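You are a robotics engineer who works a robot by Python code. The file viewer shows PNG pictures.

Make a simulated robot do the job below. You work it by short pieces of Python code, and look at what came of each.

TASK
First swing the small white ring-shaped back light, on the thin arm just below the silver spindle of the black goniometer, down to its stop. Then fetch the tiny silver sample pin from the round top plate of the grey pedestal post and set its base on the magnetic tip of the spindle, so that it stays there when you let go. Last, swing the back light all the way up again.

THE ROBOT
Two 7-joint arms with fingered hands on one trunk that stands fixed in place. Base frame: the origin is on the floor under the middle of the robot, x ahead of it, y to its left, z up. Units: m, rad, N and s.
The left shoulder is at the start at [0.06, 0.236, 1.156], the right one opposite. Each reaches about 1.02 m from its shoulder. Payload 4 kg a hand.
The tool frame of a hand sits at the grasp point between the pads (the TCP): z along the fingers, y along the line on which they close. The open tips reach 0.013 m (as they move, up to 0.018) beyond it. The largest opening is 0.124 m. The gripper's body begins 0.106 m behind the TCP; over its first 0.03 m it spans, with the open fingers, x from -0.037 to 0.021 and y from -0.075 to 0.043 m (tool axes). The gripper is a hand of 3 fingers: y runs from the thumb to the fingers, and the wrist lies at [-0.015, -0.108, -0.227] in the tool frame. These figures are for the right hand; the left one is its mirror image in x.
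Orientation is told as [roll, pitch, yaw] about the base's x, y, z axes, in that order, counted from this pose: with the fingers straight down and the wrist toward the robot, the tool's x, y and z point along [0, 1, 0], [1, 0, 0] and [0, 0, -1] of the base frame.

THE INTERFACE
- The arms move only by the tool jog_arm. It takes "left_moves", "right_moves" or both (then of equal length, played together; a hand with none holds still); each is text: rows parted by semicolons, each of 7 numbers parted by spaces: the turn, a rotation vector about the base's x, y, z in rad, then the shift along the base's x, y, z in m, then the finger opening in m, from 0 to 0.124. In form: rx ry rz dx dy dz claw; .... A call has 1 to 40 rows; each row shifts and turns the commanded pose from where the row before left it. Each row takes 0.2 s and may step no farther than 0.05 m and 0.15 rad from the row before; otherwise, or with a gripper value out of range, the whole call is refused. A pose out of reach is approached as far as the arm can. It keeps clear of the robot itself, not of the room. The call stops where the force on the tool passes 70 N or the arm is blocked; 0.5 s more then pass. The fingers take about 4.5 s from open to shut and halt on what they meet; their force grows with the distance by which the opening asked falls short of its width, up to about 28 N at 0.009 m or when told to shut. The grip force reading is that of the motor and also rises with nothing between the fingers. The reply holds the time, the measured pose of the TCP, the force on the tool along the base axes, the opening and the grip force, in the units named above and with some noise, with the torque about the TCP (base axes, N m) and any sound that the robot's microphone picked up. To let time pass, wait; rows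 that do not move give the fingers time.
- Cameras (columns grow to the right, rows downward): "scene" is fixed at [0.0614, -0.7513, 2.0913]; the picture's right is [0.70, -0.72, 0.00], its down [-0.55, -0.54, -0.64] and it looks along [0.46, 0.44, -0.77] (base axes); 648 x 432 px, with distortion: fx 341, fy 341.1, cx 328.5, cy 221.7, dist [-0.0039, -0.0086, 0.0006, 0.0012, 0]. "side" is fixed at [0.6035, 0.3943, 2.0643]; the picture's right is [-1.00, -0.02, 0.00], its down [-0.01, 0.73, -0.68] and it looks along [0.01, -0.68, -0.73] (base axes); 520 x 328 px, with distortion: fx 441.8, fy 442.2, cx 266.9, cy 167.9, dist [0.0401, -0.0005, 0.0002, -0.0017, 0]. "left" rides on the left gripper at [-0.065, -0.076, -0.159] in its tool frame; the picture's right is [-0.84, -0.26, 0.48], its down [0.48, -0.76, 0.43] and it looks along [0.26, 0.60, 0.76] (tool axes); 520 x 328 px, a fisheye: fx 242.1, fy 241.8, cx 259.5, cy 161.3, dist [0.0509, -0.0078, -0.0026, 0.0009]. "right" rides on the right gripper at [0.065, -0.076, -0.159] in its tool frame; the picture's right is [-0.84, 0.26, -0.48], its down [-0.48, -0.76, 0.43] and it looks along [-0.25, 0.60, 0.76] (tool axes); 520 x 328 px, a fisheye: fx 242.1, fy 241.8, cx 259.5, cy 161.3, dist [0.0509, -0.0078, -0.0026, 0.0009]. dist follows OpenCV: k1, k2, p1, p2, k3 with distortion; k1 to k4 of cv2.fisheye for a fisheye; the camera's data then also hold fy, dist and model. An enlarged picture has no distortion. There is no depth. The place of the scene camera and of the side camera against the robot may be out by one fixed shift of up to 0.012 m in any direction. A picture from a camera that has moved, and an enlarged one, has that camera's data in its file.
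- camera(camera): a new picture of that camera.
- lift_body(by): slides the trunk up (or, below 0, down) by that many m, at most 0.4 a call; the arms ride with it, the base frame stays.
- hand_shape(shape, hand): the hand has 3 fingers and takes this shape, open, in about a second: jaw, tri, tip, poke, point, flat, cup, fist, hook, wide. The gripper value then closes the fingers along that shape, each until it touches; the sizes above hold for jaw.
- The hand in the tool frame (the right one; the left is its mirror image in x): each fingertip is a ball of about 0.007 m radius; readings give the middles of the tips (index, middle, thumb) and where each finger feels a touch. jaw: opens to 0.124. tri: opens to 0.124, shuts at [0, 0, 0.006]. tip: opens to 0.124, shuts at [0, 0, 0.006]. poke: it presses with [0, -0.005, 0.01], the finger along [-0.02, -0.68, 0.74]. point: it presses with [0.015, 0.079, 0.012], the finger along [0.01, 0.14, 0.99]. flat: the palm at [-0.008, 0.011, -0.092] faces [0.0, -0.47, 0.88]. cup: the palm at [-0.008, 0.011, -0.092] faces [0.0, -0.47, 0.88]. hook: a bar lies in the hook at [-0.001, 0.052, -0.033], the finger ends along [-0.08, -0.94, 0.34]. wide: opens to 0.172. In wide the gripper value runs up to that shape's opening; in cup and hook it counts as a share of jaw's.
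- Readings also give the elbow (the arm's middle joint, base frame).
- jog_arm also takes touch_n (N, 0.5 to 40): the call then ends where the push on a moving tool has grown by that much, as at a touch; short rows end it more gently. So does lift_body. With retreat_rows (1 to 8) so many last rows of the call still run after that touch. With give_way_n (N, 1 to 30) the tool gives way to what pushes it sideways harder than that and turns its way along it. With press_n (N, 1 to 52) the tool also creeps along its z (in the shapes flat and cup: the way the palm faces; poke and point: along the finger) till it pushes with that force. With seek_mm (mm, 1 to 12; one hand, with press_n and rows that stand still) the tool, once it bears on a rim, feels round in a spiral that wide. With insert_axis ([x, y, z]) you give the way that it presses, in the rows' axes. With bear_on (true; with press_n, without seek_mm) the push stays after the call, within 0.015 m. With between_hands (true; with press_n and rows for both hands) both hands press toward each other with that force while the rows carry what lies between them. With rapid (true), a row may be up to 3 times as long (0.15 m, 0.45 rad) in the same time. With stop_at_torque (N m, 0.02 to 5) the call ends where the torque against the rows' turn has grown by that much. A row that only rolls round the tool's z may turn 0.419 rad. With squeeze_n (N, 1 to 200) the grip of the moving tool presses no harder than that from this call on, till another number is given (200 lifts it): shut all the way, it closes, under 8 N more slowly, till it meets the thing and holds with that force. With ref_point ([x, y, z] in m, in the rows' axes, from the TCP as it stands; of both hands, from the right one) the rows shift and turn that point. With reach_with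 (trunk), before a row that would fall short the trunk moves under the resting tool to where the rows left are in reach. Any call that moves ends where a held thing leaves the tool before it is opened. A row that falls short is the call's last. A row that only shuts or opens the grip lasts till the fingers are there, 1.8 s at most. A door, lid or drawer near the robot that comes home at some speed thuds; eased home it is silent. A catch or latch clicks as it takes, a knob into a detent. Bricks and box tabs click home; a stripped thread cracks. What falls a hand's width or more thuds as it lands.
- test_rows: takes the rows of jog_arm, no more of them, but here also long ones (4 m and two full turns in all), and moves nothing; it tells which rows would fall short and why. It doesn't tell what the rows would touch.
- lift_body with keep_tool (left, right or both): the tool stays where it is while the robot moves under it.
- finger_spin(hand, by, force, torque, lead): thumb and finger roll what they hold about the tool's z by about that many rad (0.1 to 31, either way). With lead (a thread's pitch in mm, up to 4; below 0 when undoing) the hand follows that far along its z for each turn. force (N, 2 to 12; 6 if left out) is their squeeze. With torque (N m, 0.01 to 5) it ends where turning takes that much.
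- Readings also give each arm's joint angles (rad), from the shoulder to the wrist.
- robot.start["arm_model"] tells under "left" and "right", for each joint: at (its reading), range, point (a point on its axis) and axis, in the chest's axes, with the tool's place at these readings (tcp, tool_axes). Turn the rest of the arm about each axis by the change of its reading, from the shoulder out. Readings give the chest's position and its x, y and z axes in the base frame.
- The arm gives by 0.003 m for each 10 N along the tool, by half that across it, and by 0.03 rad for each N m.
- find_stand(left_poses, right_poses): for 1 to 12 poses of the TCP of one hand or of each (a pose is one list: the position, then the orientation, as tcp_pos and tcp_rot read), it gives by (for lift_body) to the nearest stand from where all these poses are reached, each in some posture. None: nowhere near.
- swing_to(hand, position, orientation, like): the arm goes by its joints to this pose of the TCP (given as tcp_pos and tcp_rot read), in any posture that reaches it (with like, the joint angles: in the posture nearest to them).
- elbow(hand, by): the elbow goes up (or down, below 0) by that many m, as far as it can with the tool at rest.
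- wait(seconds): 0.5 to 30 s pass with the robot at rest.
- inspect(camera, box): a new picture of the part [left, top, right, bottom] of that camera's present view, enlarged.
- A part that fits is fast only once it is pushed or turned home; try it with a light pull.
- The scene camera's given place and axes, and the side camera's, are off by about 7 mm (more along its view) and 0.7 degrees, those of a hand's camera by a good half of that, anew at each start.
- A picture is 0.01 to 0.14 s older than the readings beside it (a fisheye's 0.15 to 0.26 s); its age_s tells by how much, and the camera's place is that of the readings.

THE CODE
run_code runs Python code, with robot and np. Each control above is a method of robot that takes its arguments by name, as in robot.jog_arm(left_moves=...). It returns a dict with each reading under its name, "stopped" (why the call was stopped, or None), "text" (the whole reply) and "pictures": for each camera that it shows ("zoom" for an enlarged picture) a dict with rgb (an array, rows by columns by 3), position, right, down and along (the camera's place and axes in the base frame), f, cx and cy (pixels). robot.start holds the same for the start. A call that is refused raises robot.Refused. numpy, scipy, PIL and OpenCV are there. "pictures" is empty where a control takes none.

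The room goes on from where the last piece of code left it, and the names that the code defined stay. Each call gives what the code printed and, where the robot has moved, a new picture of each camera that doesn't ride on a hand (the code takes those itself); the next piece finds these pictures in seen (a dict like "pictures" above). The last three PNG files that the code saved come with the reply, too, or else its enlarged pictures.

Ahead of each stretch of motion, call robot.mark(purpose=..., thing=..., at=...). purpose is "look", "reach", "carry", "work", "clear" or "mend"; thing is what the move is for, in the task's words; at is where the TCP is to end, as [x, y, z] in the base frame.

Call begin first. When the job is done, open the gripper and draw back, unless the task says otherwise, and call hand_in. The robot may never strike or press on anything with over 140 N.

Request:
begin()

```text
The code runs in /workdir/runs/start0.
t: 0.0
left_tcp_pos: [0.4276, 0.1092, 1.5425]
left_tcp_rot: [-0.001, 0.001, 0.0]
left_contact_force: [-0.7, -0.2, 0.6]
left_moment: [0.0, 0.01, 0.04]
left_finger_gap: 0.1237
left_grip_force: 0.0
left_shape: jaw
left_fingertips: [[-0.0084, 0.0683, 0.0047], [0.0093, 0.0689, 0.0046], [0.0001, -0.0696, 0.002]]
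left_joint angles: [-0.829, 0.058, 0.058, 1.225, -0.698, 1.623, 0.646]
left_elbow: [0.099, 0.3255, 1.542]
right_tcp_pos: [0.3533, -0.2649, 1.5711]
right_tcp_rot: [0.0, 0.0, 0.0]
right_contact_force: [0.0, 0.0, -0.1]
right_moment: [0.02, 0.04, -0.01]
right_finger_gap: 0.1238
right_grip_force: 0.0
right_shape: jaw
right_fingertips: [[0.0077, 0.0682, 0.0048], [-0.0082, 0.0686, 0.005], [-0.001, -0.068, 0.0023]]
right_joint angles: [-0.073, -0.25, 0.447, 1.253, -0.468, 1.649, 0.265]
right_elbow: [-0.0051, -0.3548, 1.5281]
trunk travel left (down, up): [-0.519, 0.071]
chest position: [0.0015, 0.0002, 1.1553]
chest axes: [[1.0, 0.0002, -0.0006], [-0.0002, 1.0, 0.0003], [0.0006, -0.0003, 1.0]]
at 0 s; pictures: scene, side
```

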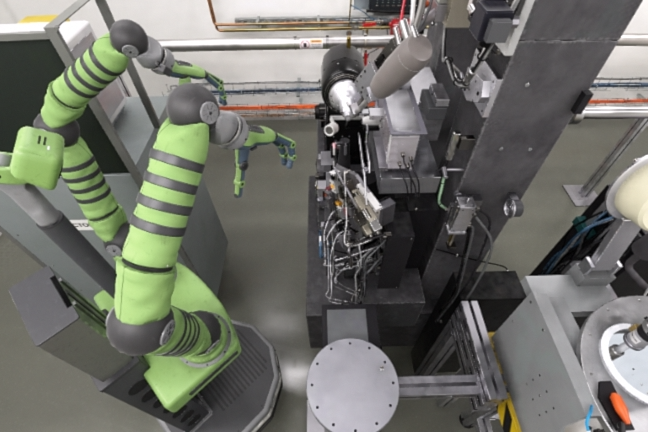

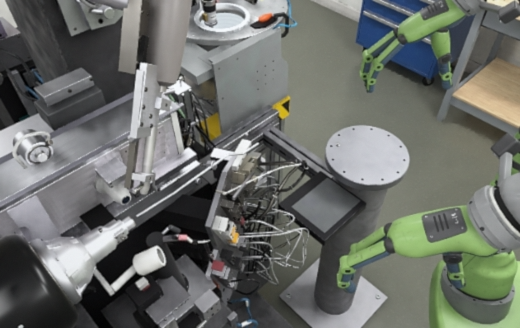

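```python
from PIL import Image
import json
print({k:(v if k not in('pictures',) else list(v.keys())) for k,v in robot.start.items() if k!='text'})
for c in robot.start['pictures']:
    print(c,{k:v for k,v in robot.start['pictures'][c].items() if k!='rgb'})
def ins(cam,box,name=None):
    r=robot.inspect(camera=cam,box=box)
    p=r['pictures']['zoom']
    if name: Image.fromarray(p['rgb']).save(name+'.png')
    print(name,p['rgb'].shape,{k:v for k,v in p.items() if k!='rgb'})
    return p
z1=ins('side',[70,190,210,310],'a')
z2=ins('scene',[305,80,395,160],'b')
z3=ins('scene',[300,330,410,432],'c')
```

```text
{'stopped': None, 't': 0.0, 'left_tcp_pos': [0.4276, 0.1092, 1.5425], 'left_tcp_rot': [-0.001, 0.001, 0.0], 'left_contact_force': [-0.7, -0.2, 0.6], 'left_moment': [0.0, 0.01, 0.04], 'left_finger_gap': 0.1237, 'left_grip_force': 0.0, 'left_shape': 'jaw', 'left_fingertips': [[-0.0084, 0.0683, 0.0047], [0.0093, 0.0689, 0.0046], [0.0001, -0.0696, 0.002]], 'left_joint angles': [-0.829, 0.058, 0.058, 1.225, -0.698, 1.623, 0.646], 'left_elbow': [0.099, 0.3255, 1.542], 'right_tcp_pos': [0.3533, -0.2649, 1.5711], 'right_tcp_rot': [0.0, 0.0, 0.0], 'right_contact_force': [0.0, 0.0, -0.1], 'right_moment': [0.02, 0.04, -0.01], 'right_finger_gap': 0.1238, 'right_grip_force': 0.0, 'right_shape': 'jaw', 'right_fingertips': [[0.0077, 0.0682, 0.0048], [-0.0082, 0.0686, 0.005], [-0.001, -0.068, 0.0023]], 'right_joint angles': [-0.073, -0.25, 0.447, 1.253, -0.468, 1.649, 0.265], 'right_elbow': [-0.0051, -0.3548, 1.5281], 'trunk travel left (down, up)': [-0.519, 0.071], 'chest position': [0.0015, 0.0002, 1.1553], 'chest axes': [[1.0, 0.0002, -0.0006], [-0.0002, 1.0, 0.0003], [0.0006, -0.0003, 1.0]], 'pictures': ['scene', 'right', 'left', 'side'], 'arm_model': {'left': {'at': [-0.82973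, 0.0576, 0.0576, 1.22505, -0.69813, 1.62263, 0.64577], 'range': [[-2.25147, 2.25147], [-1.46608, 2.05949], [-2.56563, 2.56563], [0.03491, 2.56563], [-2.86234, 2.86234], [-2.00713, 2.00713], [-3.00197, 3.00197]], 'point': [[0.0594, 0.1769, -0.1614], [0.0593, 0.2359, 0.0003], [0.0639, 0.272, 0.1138], [0.0993, 0.3269, 0.3872], [0.1644, 0.2767, 0.4816], [0.3174, 0.1251, 0.6135], [0.3596, 0.1251, 0.5576]], 'axis': [[-0.0006, 0.3432, 0.9393], [0.7379, 0.6341, -0.2312], [-0.0384, -0.3026, -0.9523], [0.7754, 0.5921, -0.2194], [-0.606, 0.6001, -0.5222], [0.4799, 0.7993, 0.3617], [-0.6022, 0.0004, 0.7984]], 'slides': [False, False, False, False, False, False, False], 'tcp': [0.4251, 0.1099, 0.3869], 'tool_axes': [[-0.0006, 1.0, -0.0009], [1.0, 0.0006, 0.0005], [0.0005, -0.0009, -1.0]]}, 'right': {'at': [-0.07383, -0.24906, 0.44698, 1.25384, -0.4674, 1.64934, 0.26477], 'range': [[-2.25147, 2.25147], [-1.46608, 2.05949], [-2.56563, 2.56563], [0.03491, 2.56563], [-2.86234, 2.86234], [-2.00713, 2.00713], [-3.00197, 3.00197]], 'point': [[0.0594, -0.1763, -0.1613], [0.0593, -0.2353, 0.0004], [0.0299, -0.2769, 0.1082], [-0.0056, -0.3588, 0.3747], [0.0606, -0.3455, 0.4801], [0.2427, -0.2796, 0.6423], [0.2848, -0.2796, 0.5864]], 'axis': [[0.0006, 0.3426, -0.9395], [-0.0739, 0.9369, 0.3417], [-0.2463, -0.3491, 0.9041], [-0.4844, 0.8524, 0.1972], [0.7209, 0.2611, 0.642], [-0.2091, 0.9651, -0.1578], [0.6022, -0.0001, -0.7983]], 'slides': [False, False, False, False, False, False, False], 'tcp': [0.3504, -0.2645, 0.4156], 'tool_axes': [[-0.0001, 1.0, -0.0002], [1.0, 0.0001, 0.0005], [0.0005, -0.0002, -1.0]]}}}
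scene {'position': array([ 0.0614, -0.7513,  2.0913]), 'right': array([ 0.6967, -0.7174,  0.    ]), 'down': array([-0.5521, -0.5362, -0.6385]), 'along': array([ 0.4581,  0.4448, -0.7696]), 'f': 341.0, 'cx': 328.5, 'cy': 221.7, 'fy': 341.1, 'dist': array([-0.0039, -0.0086,  0.0006,  0.0012,  0.    ]), 'model': 'radial', 'age_s': 0.085}
right {'position': array([ 0.2763, -0.2   ,  1.7298]), 'right': array([ 0.2576, -0.8378,  0.4814]), 'down': array([-0.7594, -0.4835, -0.4353]), 'along': array([ 0.5975, -0.2535, -0.7607]), 'f': 242.1, 'cx': 259.5, 'cy': 161.3, 'fy': 241.8, 'dist': array([ 0.0509, -0.0078, -0.0026,  0.0009]), 'model': 'fisheye', 'age_s': 0.202}
left {'position': array([0.3504, 0.045 , 1.7009]), 'right': array([-0.2582, -0.8382, -0.4802]), 'down': array([-0.7605,  0.483 , -0.4342]), 'along': array([ 0.5958,  0.2531, -0.7621]), 'f': 242.1, 'cx': 259.5, 'cy': 161.3, 'fy': 241.8, 'dist': array([ 0.0509, -0.0078, -0.0026,  0.0009]), 'model': 'fisheye', 'age_s': 0.221}
side {'position': array([0.6035, 0.3943, 2.0643]), 'right': array([-0.9999, -0.0164,  0.    ]), 'down': array([-0.0121,  0.7335, -0.6795]), 'along': array([ 0.0112, -0.6794, -0.7336]), 'f': 441.8, 'cx': 266.9, 'cy': 167.9, 'fy': 442.2, 'dist': array([ 0.0401, -0.0005,  0.0002, -0.0017,  0.    ]), 'model': 'radial', 'age_s': 0.092}
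a (327, 520, 3) {'position': array([0.6035, 0.3943, 2.0643]), 'right': array([-0.9999, -0.0164,  0.    ]), 'down': array([-0.0121,  0.7335, -0.6795]), 'along': array([ 0.0112, -0.6794, -0.7336]), 'f': 1212.7, 'cx': 605.0, 'cy': -60.2, 'age_s': 0.092}
b (436, 648, 3) {'position': array([ 0.0614, -0.7513,  2.0913]), 'right': array([ 0.6967, -0.7174,  0.    ]), 'down': array([-0.5521, -0.5362, -0.6385]), 'along': array([ 0.4581,  0.4448, -0.7696]), 'f': 1854.7, 'cx': 207.3, 'cy': 771.9, 'age_s': 0.085}
c (436, 648, 3) {'position': array([ 0.0614, -0.7513,  2.0913]), 'right': array([ 0.6967, -0.7174,  0.    ]), 'down': array([-0.5521, -0.5362, -0.6385]), 'along': array([ 0.4581,  0.4448, -0.7696]), 'f': 1452.6, 'cx': 211.5, 'cy': -461.2, 'age_s': 0.085}
at 0 s; pictures: a.png, b.png, c.png
```

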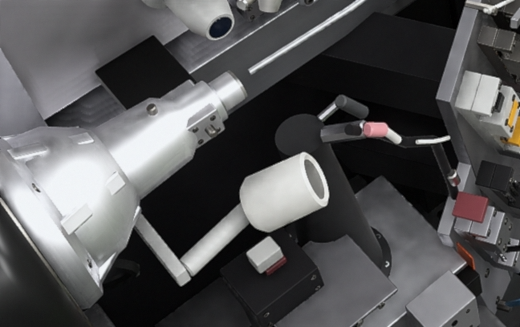

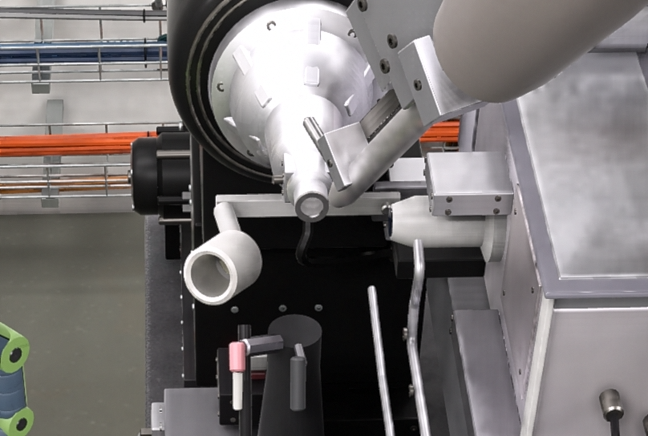

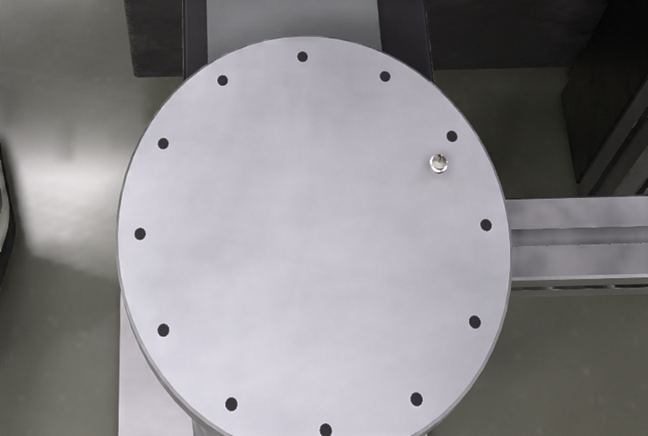

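```python
z4=ins('side',[320,115,420,195],'a')
z5=ins('scene',[370,358,394,378],'b')
z6=ins('side',[335,130,375,160],'c')
```

```text
a (327, 520, 3) {'position': array([0.6035, 0.3943, 2.0643]), 'right': array([-0.9999, -0.0164,  0.    ]), 'down': array([-0.0121,  0.7335, -0.6795]), 'along': array([ 0.0112, -0.6794, -0.7336]), 'f': 1811.6, 'cx': -162.0, 'cy': 216.4, 'age_s': 0.092}
b (436, 648, 3) {'position': array([ 0.0614, -0.7513,  2.0913]), 'right': array([ 0.6967, -0.7174,  0.    ]), 'down': array([-0.5521, -0.5362, -0.6385]), 'along': array([ 0.4581,  0.4448, -0.7696]), 'f': 5182.4, 'cx': -488.3, 'cy': -2005.0, 'age_s': 0.085}
c (327, 520, 3) {'position': array([0.6035, 0.3943, 2.0643]), 'right': array([-0.9999, -0.0164,  0.    ]), 'down': array([-0.0121,  0.7335, -0.6795]), 'along': array([ 0.0112, -0.6794, -0.7336]), 'f': 4821.0, 'cx': -700.4, 'cy': 413.2, 'age_s': 0.092}
at 0 s; pictures: a.png, b.png, c.png
```

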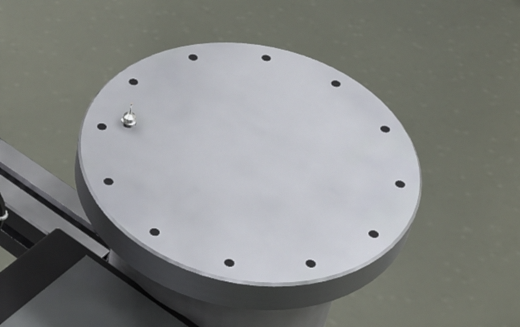

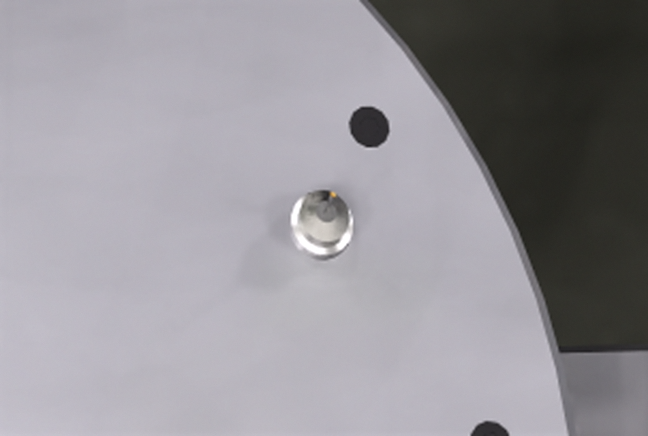

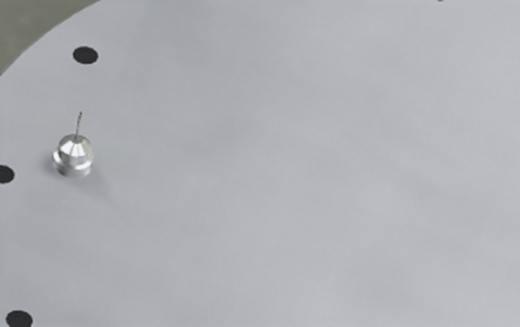

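```python
def cam(c,name=None,scale=2):
    r=robot.camera(camera=c)
    p=r['pictures'][c]
    im=Image.fromarray(p['rgb']); im=im.resize((im.width*scale,im.height*scale),Image.LANCZOS)
    if name: im.save(name+'.png')
    return p
pl=cam('left','a');pr=cam('right','b');ps=cam('scene','c')
```

```text
at 0 s; pictures: a.png, b.png, c.png
```

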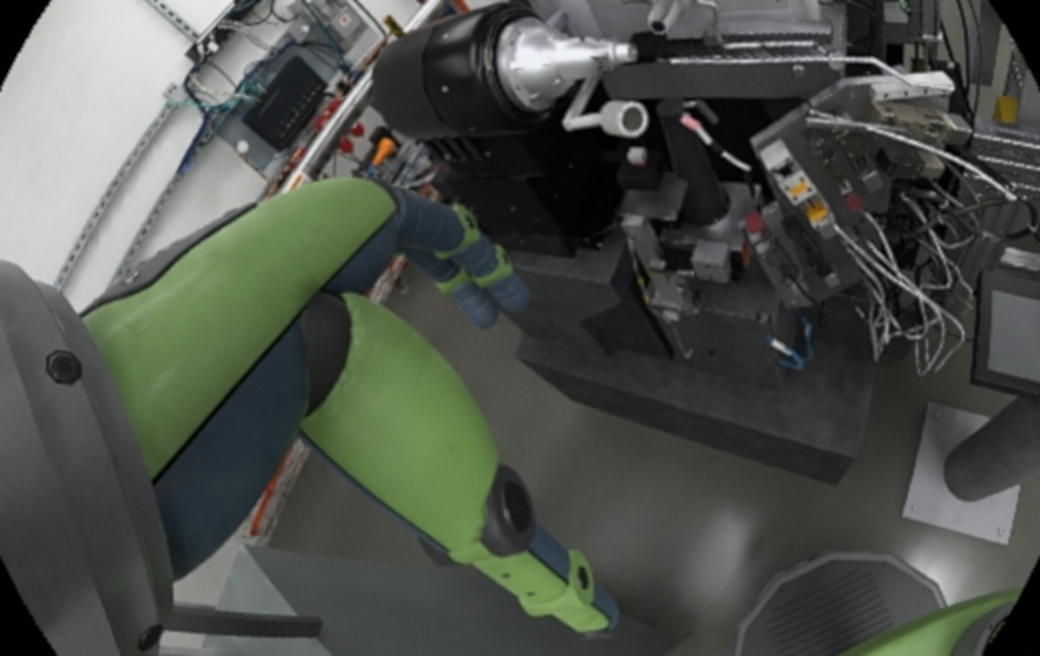

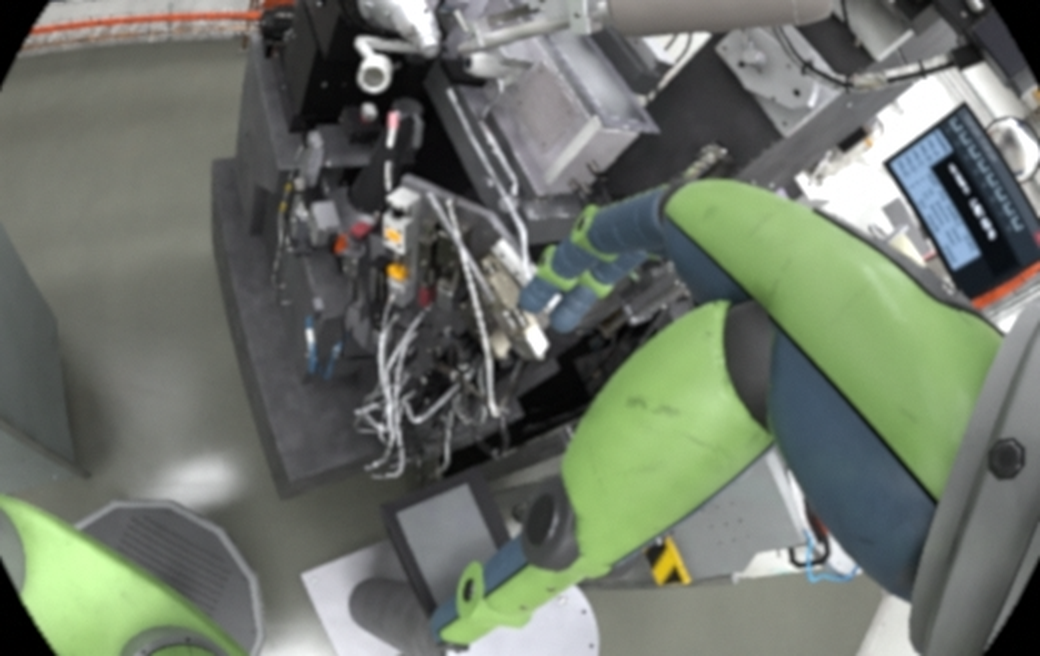

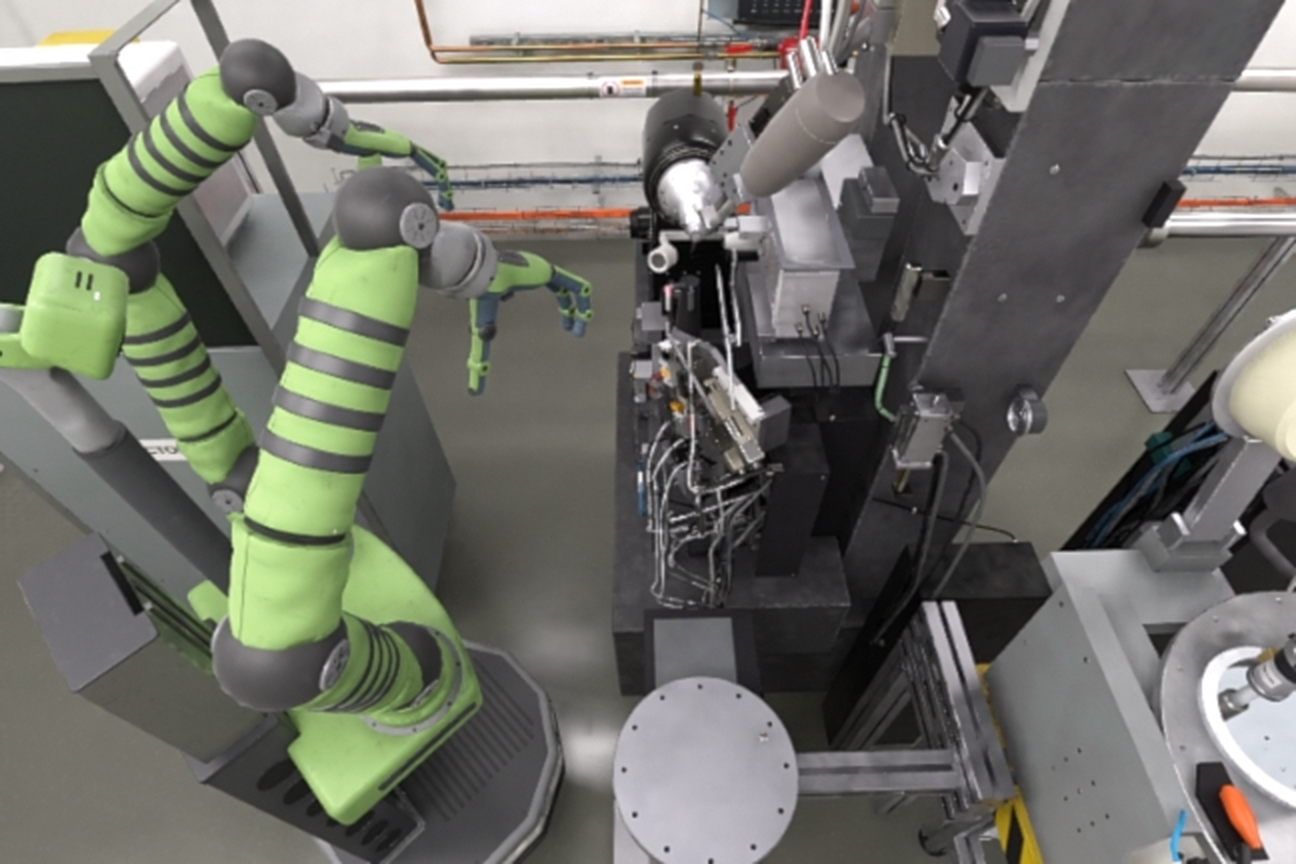

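```python
import cv2
def ins(cam,box,name=None,scale=2):
    r=robot.inspect(camera=cam,box=box)
    p=r['pictures']['zoom']
    im=Image.fromarray(p['rgb']); im=im.resize((im.width*scale,im.height*scale),Image.LANCZOS)
    if name: im.save(name+'.png')
    p['s']=scale
    return p
def ray(p,u,v,s=None):
    s=s or p.get('s',1)
    u=(u+0.5)/s-0.5; v=(v+0.5)/s-0.5
    f=p['f'];fy=p.get('fy',f)
    if p.get('model')=='fisheye':
        K=np.array([[f,0,p['cx']],[0,fy,p['cy']],[0,0,1.]])
        x,y=cv2.fisheye.undistortPoints(np.array([[[u,v]]],float),K,np.array(p['dist'],float))[0,0]
    elif p.get('model')=='radial':
        K=np.array([[f,0,p['cx']],[0,fy,p['cy']],[0,0,1.]])
        x,y=cv2.undistortPoints(np.array([[[u,v]]],float),K,np.array(p['dist'],float))[0,0]
    else: x=(u-p['cx'])/f;y=(v-p['cy'])/fy
    d=x*np.array(p['right'])+y*np.array(p['down'])+np.array(p['along'])
    return np.array(p['position'],float),d/np.linalg.norm(d)
def tri(*rays):
    A=np.zeros((3,3));b=np.zeros(3)
    for o,d in rays:
        M=np.eye(3)-np.outer(d,d);A+=M;b+=M@o
    X=np.linalg.solve(A,b)
    return X,[round(float(np.linalg.norm(np.cross(X-o,d))),4) for o,d in rays]
def proj(p,X,s=None):
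    s=s or p.get('s',1)
    d=np.array(X,float)-p['position']
    c=np.array([d@p['right'],d@p['down'],d@p['along']])
    f=p['f'];fy=p.get('fy',f)
    K=np.array([[f,0,p['cx']],[0,fy,p['cy']],[0,0,1.]])
    if p.get('model')=='fisheye':
        uv=cv2.fisheye.projectPoints(c.reshape(1,1,3),np.zeros(3),np.zeros(3),K,np.array(p['dist'],float))[0][0,0]
    elif p.get('model')=='radial':
        uv=cv2.projectPoints(c.reshape(1,1,3),np.zeros(3),np.zeros(3),K,np.array(p['dist'],float))[0][0,0]
    else: uv=np.array([f*c[0]/c[2]+p['cx'],fy*c[1]/c[2]+p['cy']])
    return (uv+0.5)*s-0.5
np.set_printoptions(precision=4,suppress=True)
gL=ins('left',[255,5,345,85],'a')
gR=ins('right',[165,0,255,60],'b')
gS=ins('side',[85,205,185,300],'c')
```

```text
at 0 s; pictures: a.png, b.png, c.png
```

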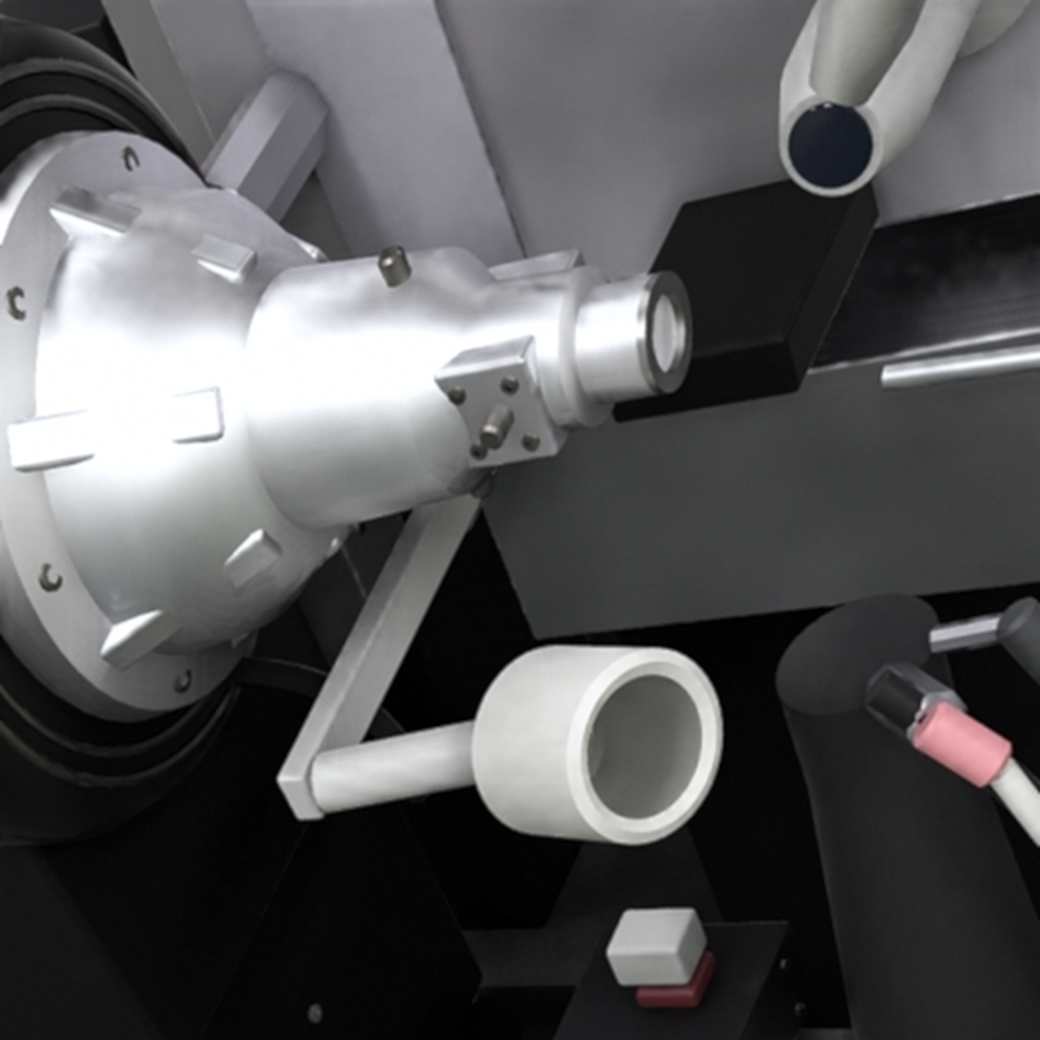

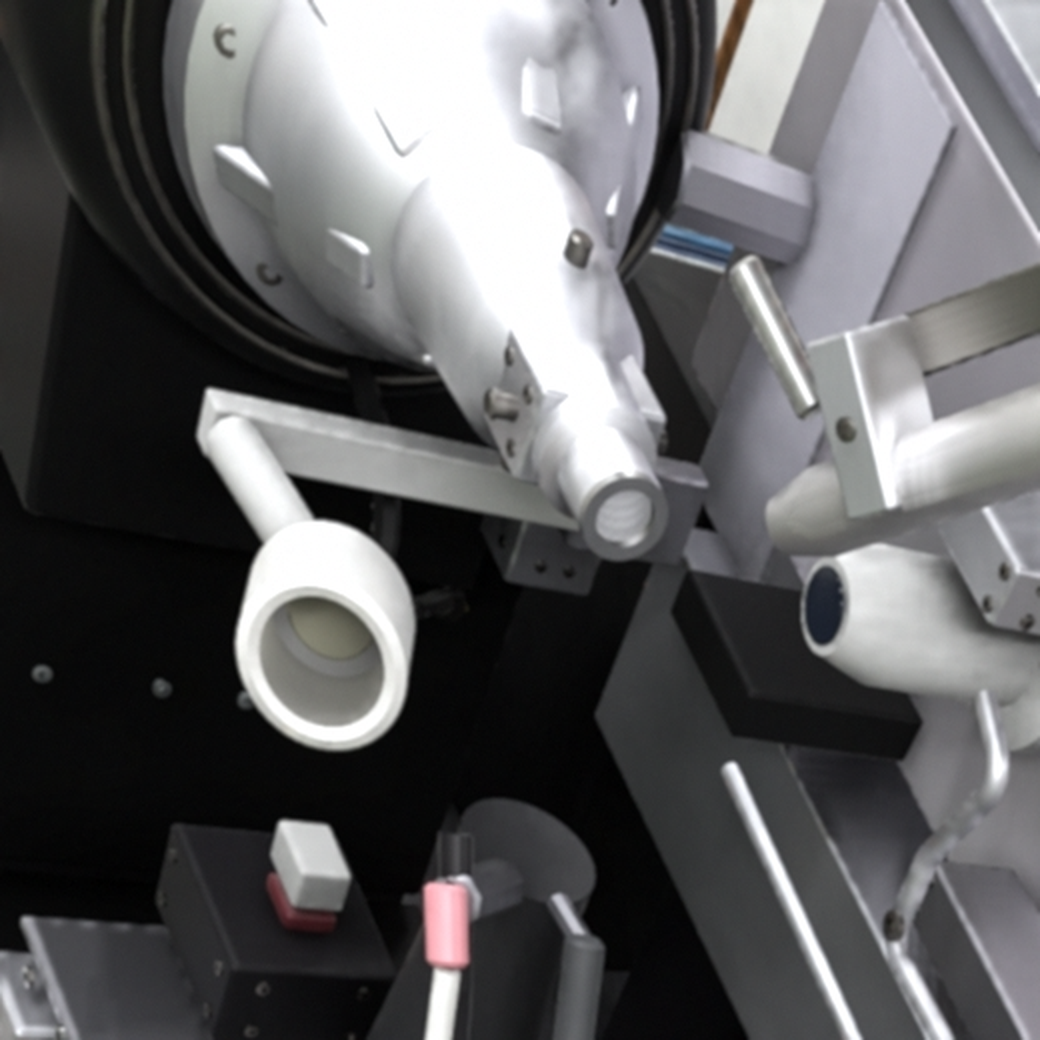

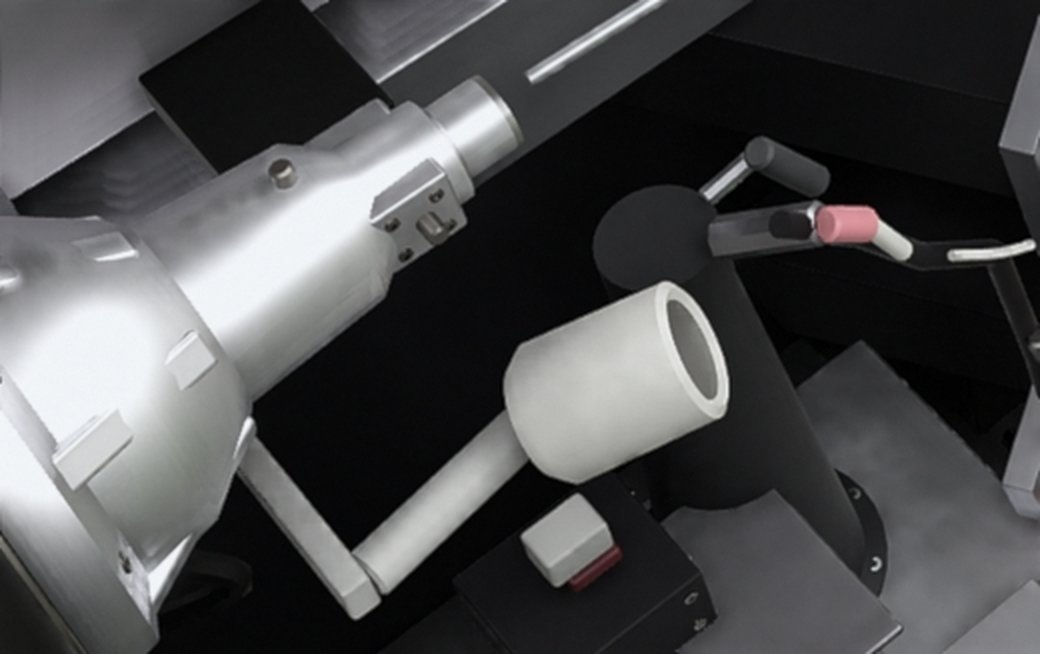

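```python
gC=ins('scene',[316,95,376,145],'a')
gC2=ins('scene',[290,30,450,250],'b')
gS2=ins('side',[0,100,300,328],'c')
```

```text
at 0 s; pictures: a.png, b.png, c.png
```

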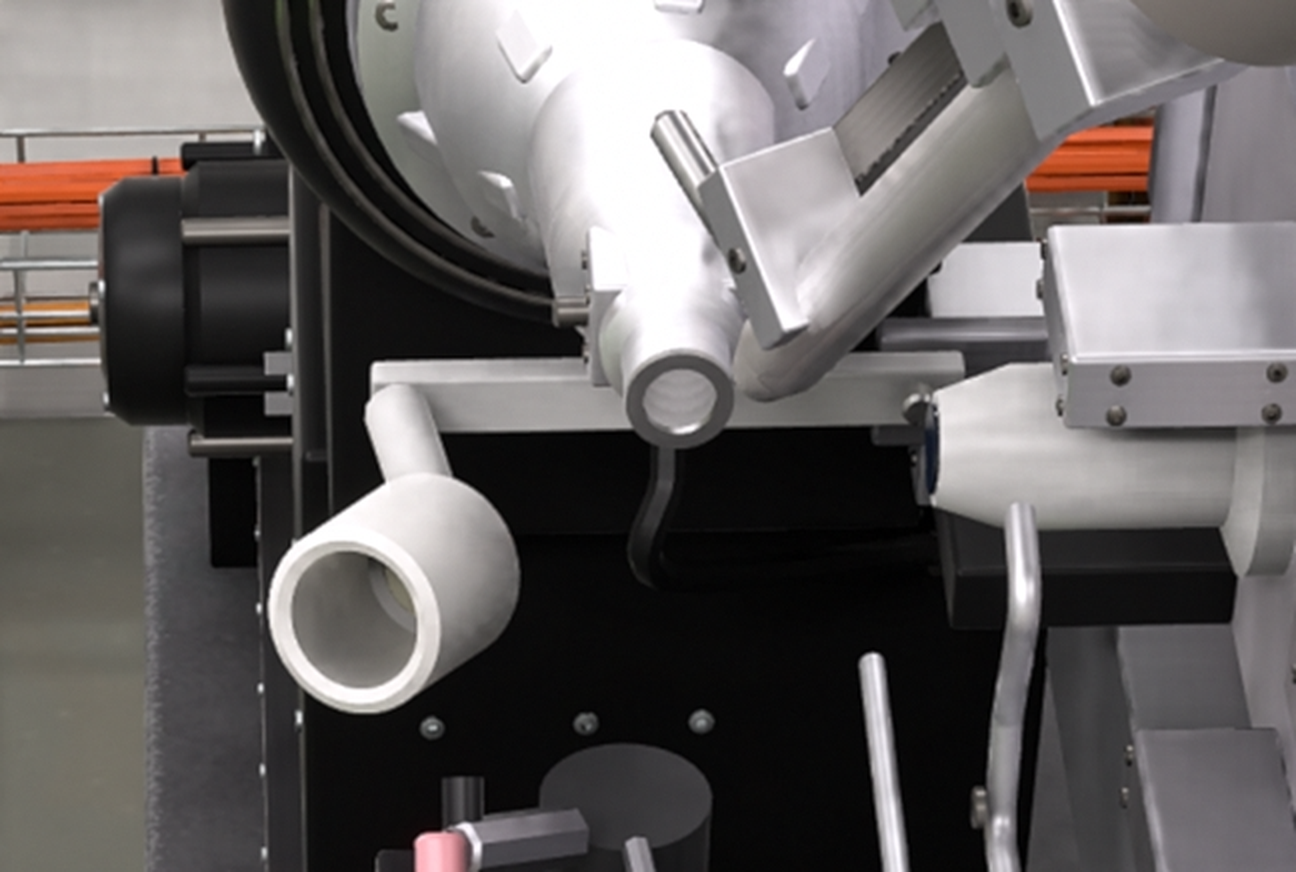

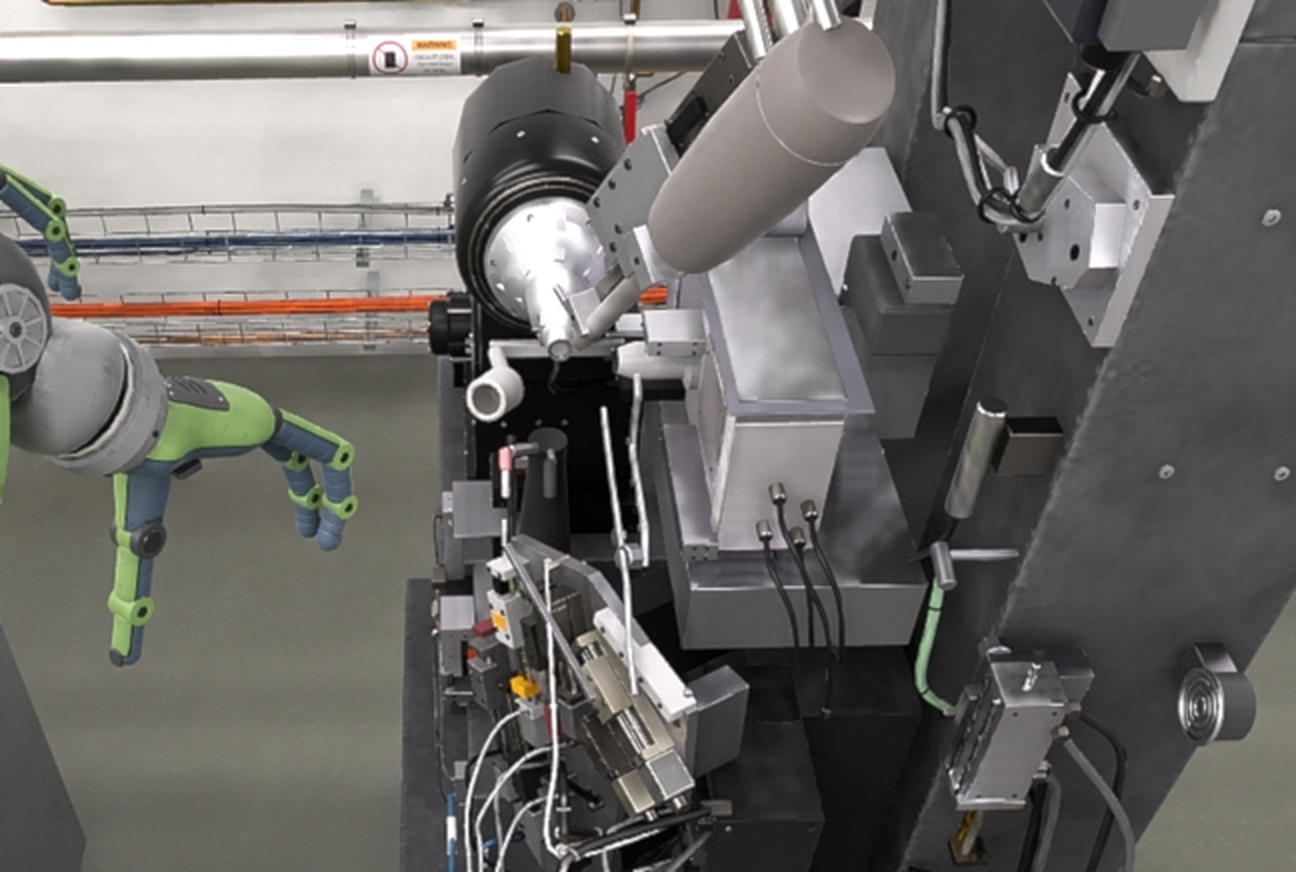

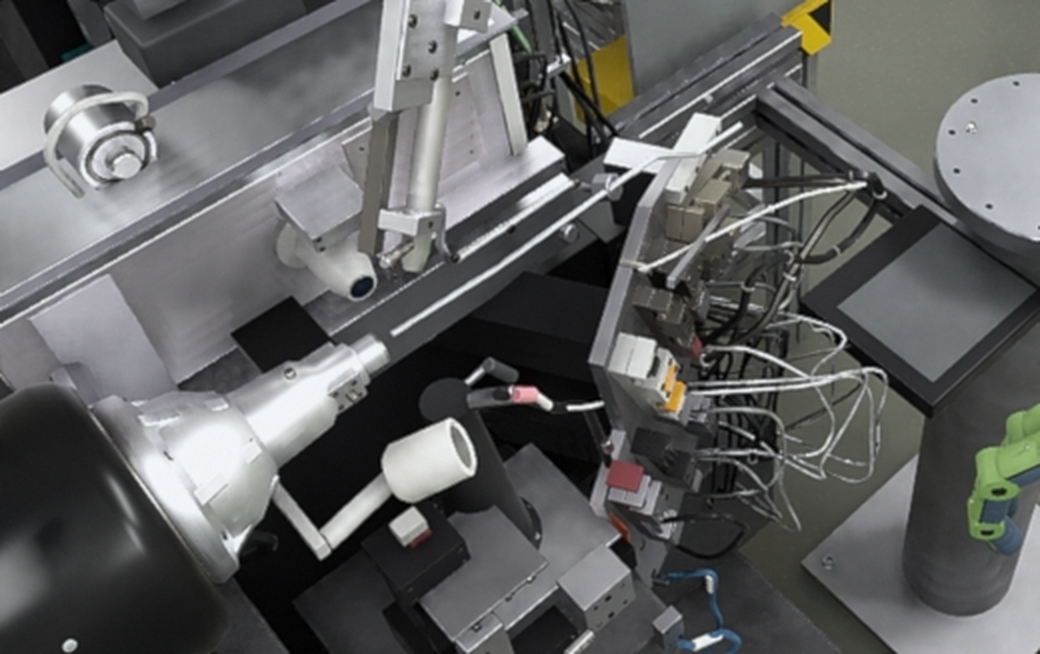

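```python
F={
'tip':[(gL,668,333),(gR,624,517),(gC,680,400)],
'ring':[(gL,645,745),(gR,322,667),(gC,355,618),(gS,692,349)],
'block':[(gL,655,932),(gR,311,850),(gS,566,526)],
'rod':[(gL,886,377),(gR,730,770),(gC,872,660),(gS,530,78)],
'screw':[(gL,392,258),(gR,579,243),(gS,281,171)],
'stud':[(gL,491,437),(gR,492,403),(gC,556,312),(gS,437,232)],
'lens':[(gL,831,145),(gR,826,606),(gC,931,447),(gS2,362,286)],
'armend':[(gL,290,775),(gR,209,392),(gC,373,368),(gS,357,595)],
'pivot':[(gL,484,487),(gC,917,407)],
'pink':[(gL,962,745),(gR,447,925),(gS,848,224)],
'post':[(gL,858,655),(gR,527,858),(gC,626,797),(gS,657,238)],
'pin':[(z5,322,226),(z6,73,163)],
'hole':[(z5,369,126),(z6,3,174)],
}
for k,v in F.items():
    print(k,*tri(*[ray(*a) for a in v]), '| hands', tri(*[ray(*a) for a in v[:2]]))
```

```text
tip [ 0.8407 -0.0826  1.4079] [0.0072, 0.0031, 0.0077] | hands (array([ 0.8253, -0.0823,  1.4126]), [0.0026, 0.0026])
ring [ 0.8004 -0.0382  1.3557] [0.0098, 0.0047, 0.0067, 0.0061] | hands (array([ 0.7767, -0.0411,  1.3669]), [0.0014, 0.0014])
block [ 0.8533 -0.0355  1.2598] [0.0087, 0.0081, 0.0068] | hands (array([ 0.8192, -0.0368,  1.2849]), [0.0019, 0.0019])
rod [ 0.862  -0.1254  1.3567] [0.0108, 0.0041, 0.0072, 0.0065] | hands (array([ 0.837 , -0.1253,  1.3666]), [0.0022, 0.0022])
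screw [ 0.8941 -0.0439  1.4263] [0.0079, 0.007, 0.0047] | hands (array([ 0.8619, -0.0449,  1.4403]), [0.0026, 0.0026])
stud [ 0.8576 -0.0418  1.4031] [0.0105, 0.0037, 0.0063, 0.0067] | hands (array([ 0.8321, -0.0449,  1.4125]), [0.0026, 0.0026])
lens [ 0.8728 -0.1289  1.4039] [0.0109, 0.0035, 0.0069, 0.0072] | hands (array([ 0.8482, -0.129 ,  1.4117]), [0.0026, 0.0026])
armend [0.8754 0.0288 1.3491] [0.0116, 0.0045, 0.0063, 0.0051] | hands (array([0.8416, 0.0213, 1.3662]), [0.0025, 0.0025])
pivot [ 0.9502 -0.058   1.3394] [0.0103, 0.0103] | hands (array([ 0.9502, -0.058 ,  1.3394]), [0.0103, 0.0103])
pink [ 0.7713 -0.0941  1.3299] [0.0072, 0.0064, 0.0058] | hands (array([ 0.7481, -0.0923,  1.3463]), [0.0019, 0.0019])
post [ 0.8248 -0.0927  1.3253] [0.0105, 0.0051, 0.0074, 0.0069] | hands (array([ 0.8002, -0.0937,  1.337 ]), [0.0014, 0.0014])
pin [ 0.3886 -0.6498  1.0521] [0.0005, 0.0005] | hands (array([ 0.3886, -0.6498,  1.0521]), [0.0005, 0.0005])
hole [ 0.4098 -0.6448  1.0519] [0.0003, 0.0003] | hands (array([ 0.4098, -0.6448,  1.0519]), [0.0003, 0.0003])
at 0 s; pictures: none, as the robot has not moved
```

```python
hC1=ins('scene',[222,120,312,205],'a')
hS1=ins('side',[345,30,465,100],'b')
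hS2=ins('side',[325,225,475,305],'c')
```

```text
at 0 s; pictures: a.png, b.png, c.png
```

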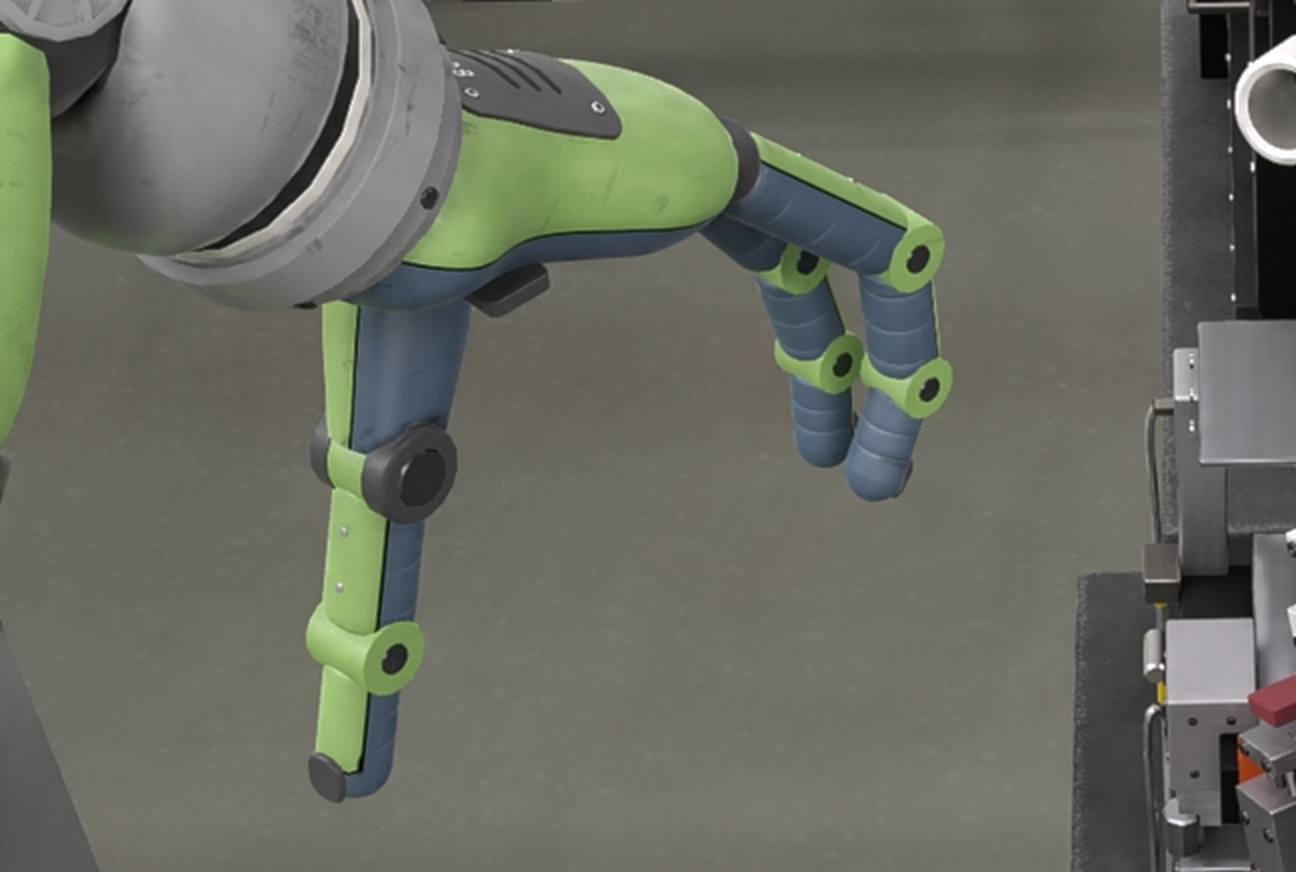

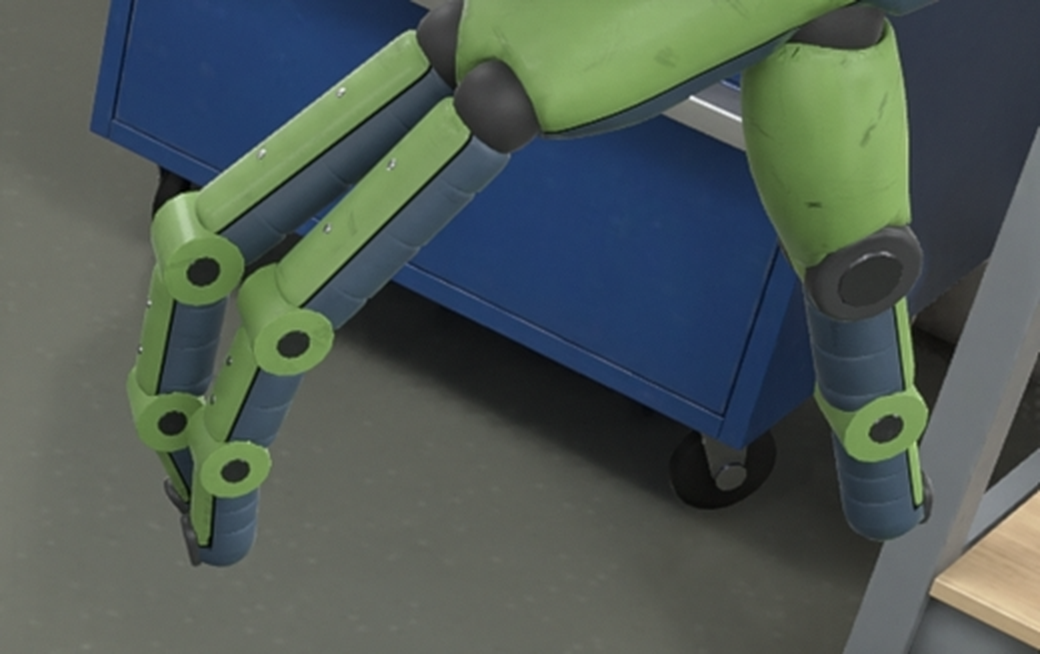

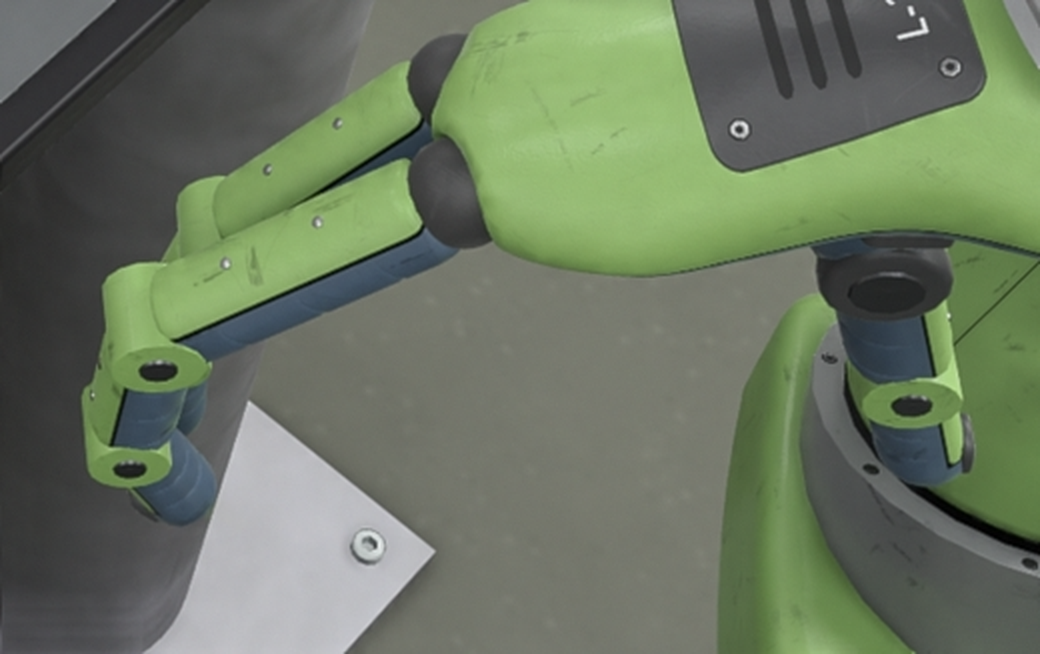

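```python
hC2=ins('scene',[170,55,240,115],'a')
hL1=ins('left',[205,100,285,180],'b')
hR1=ins('right',[240,100,320,180],'c')
```

```text
at 0 s; pictures: a.png, b.png, c.png
```

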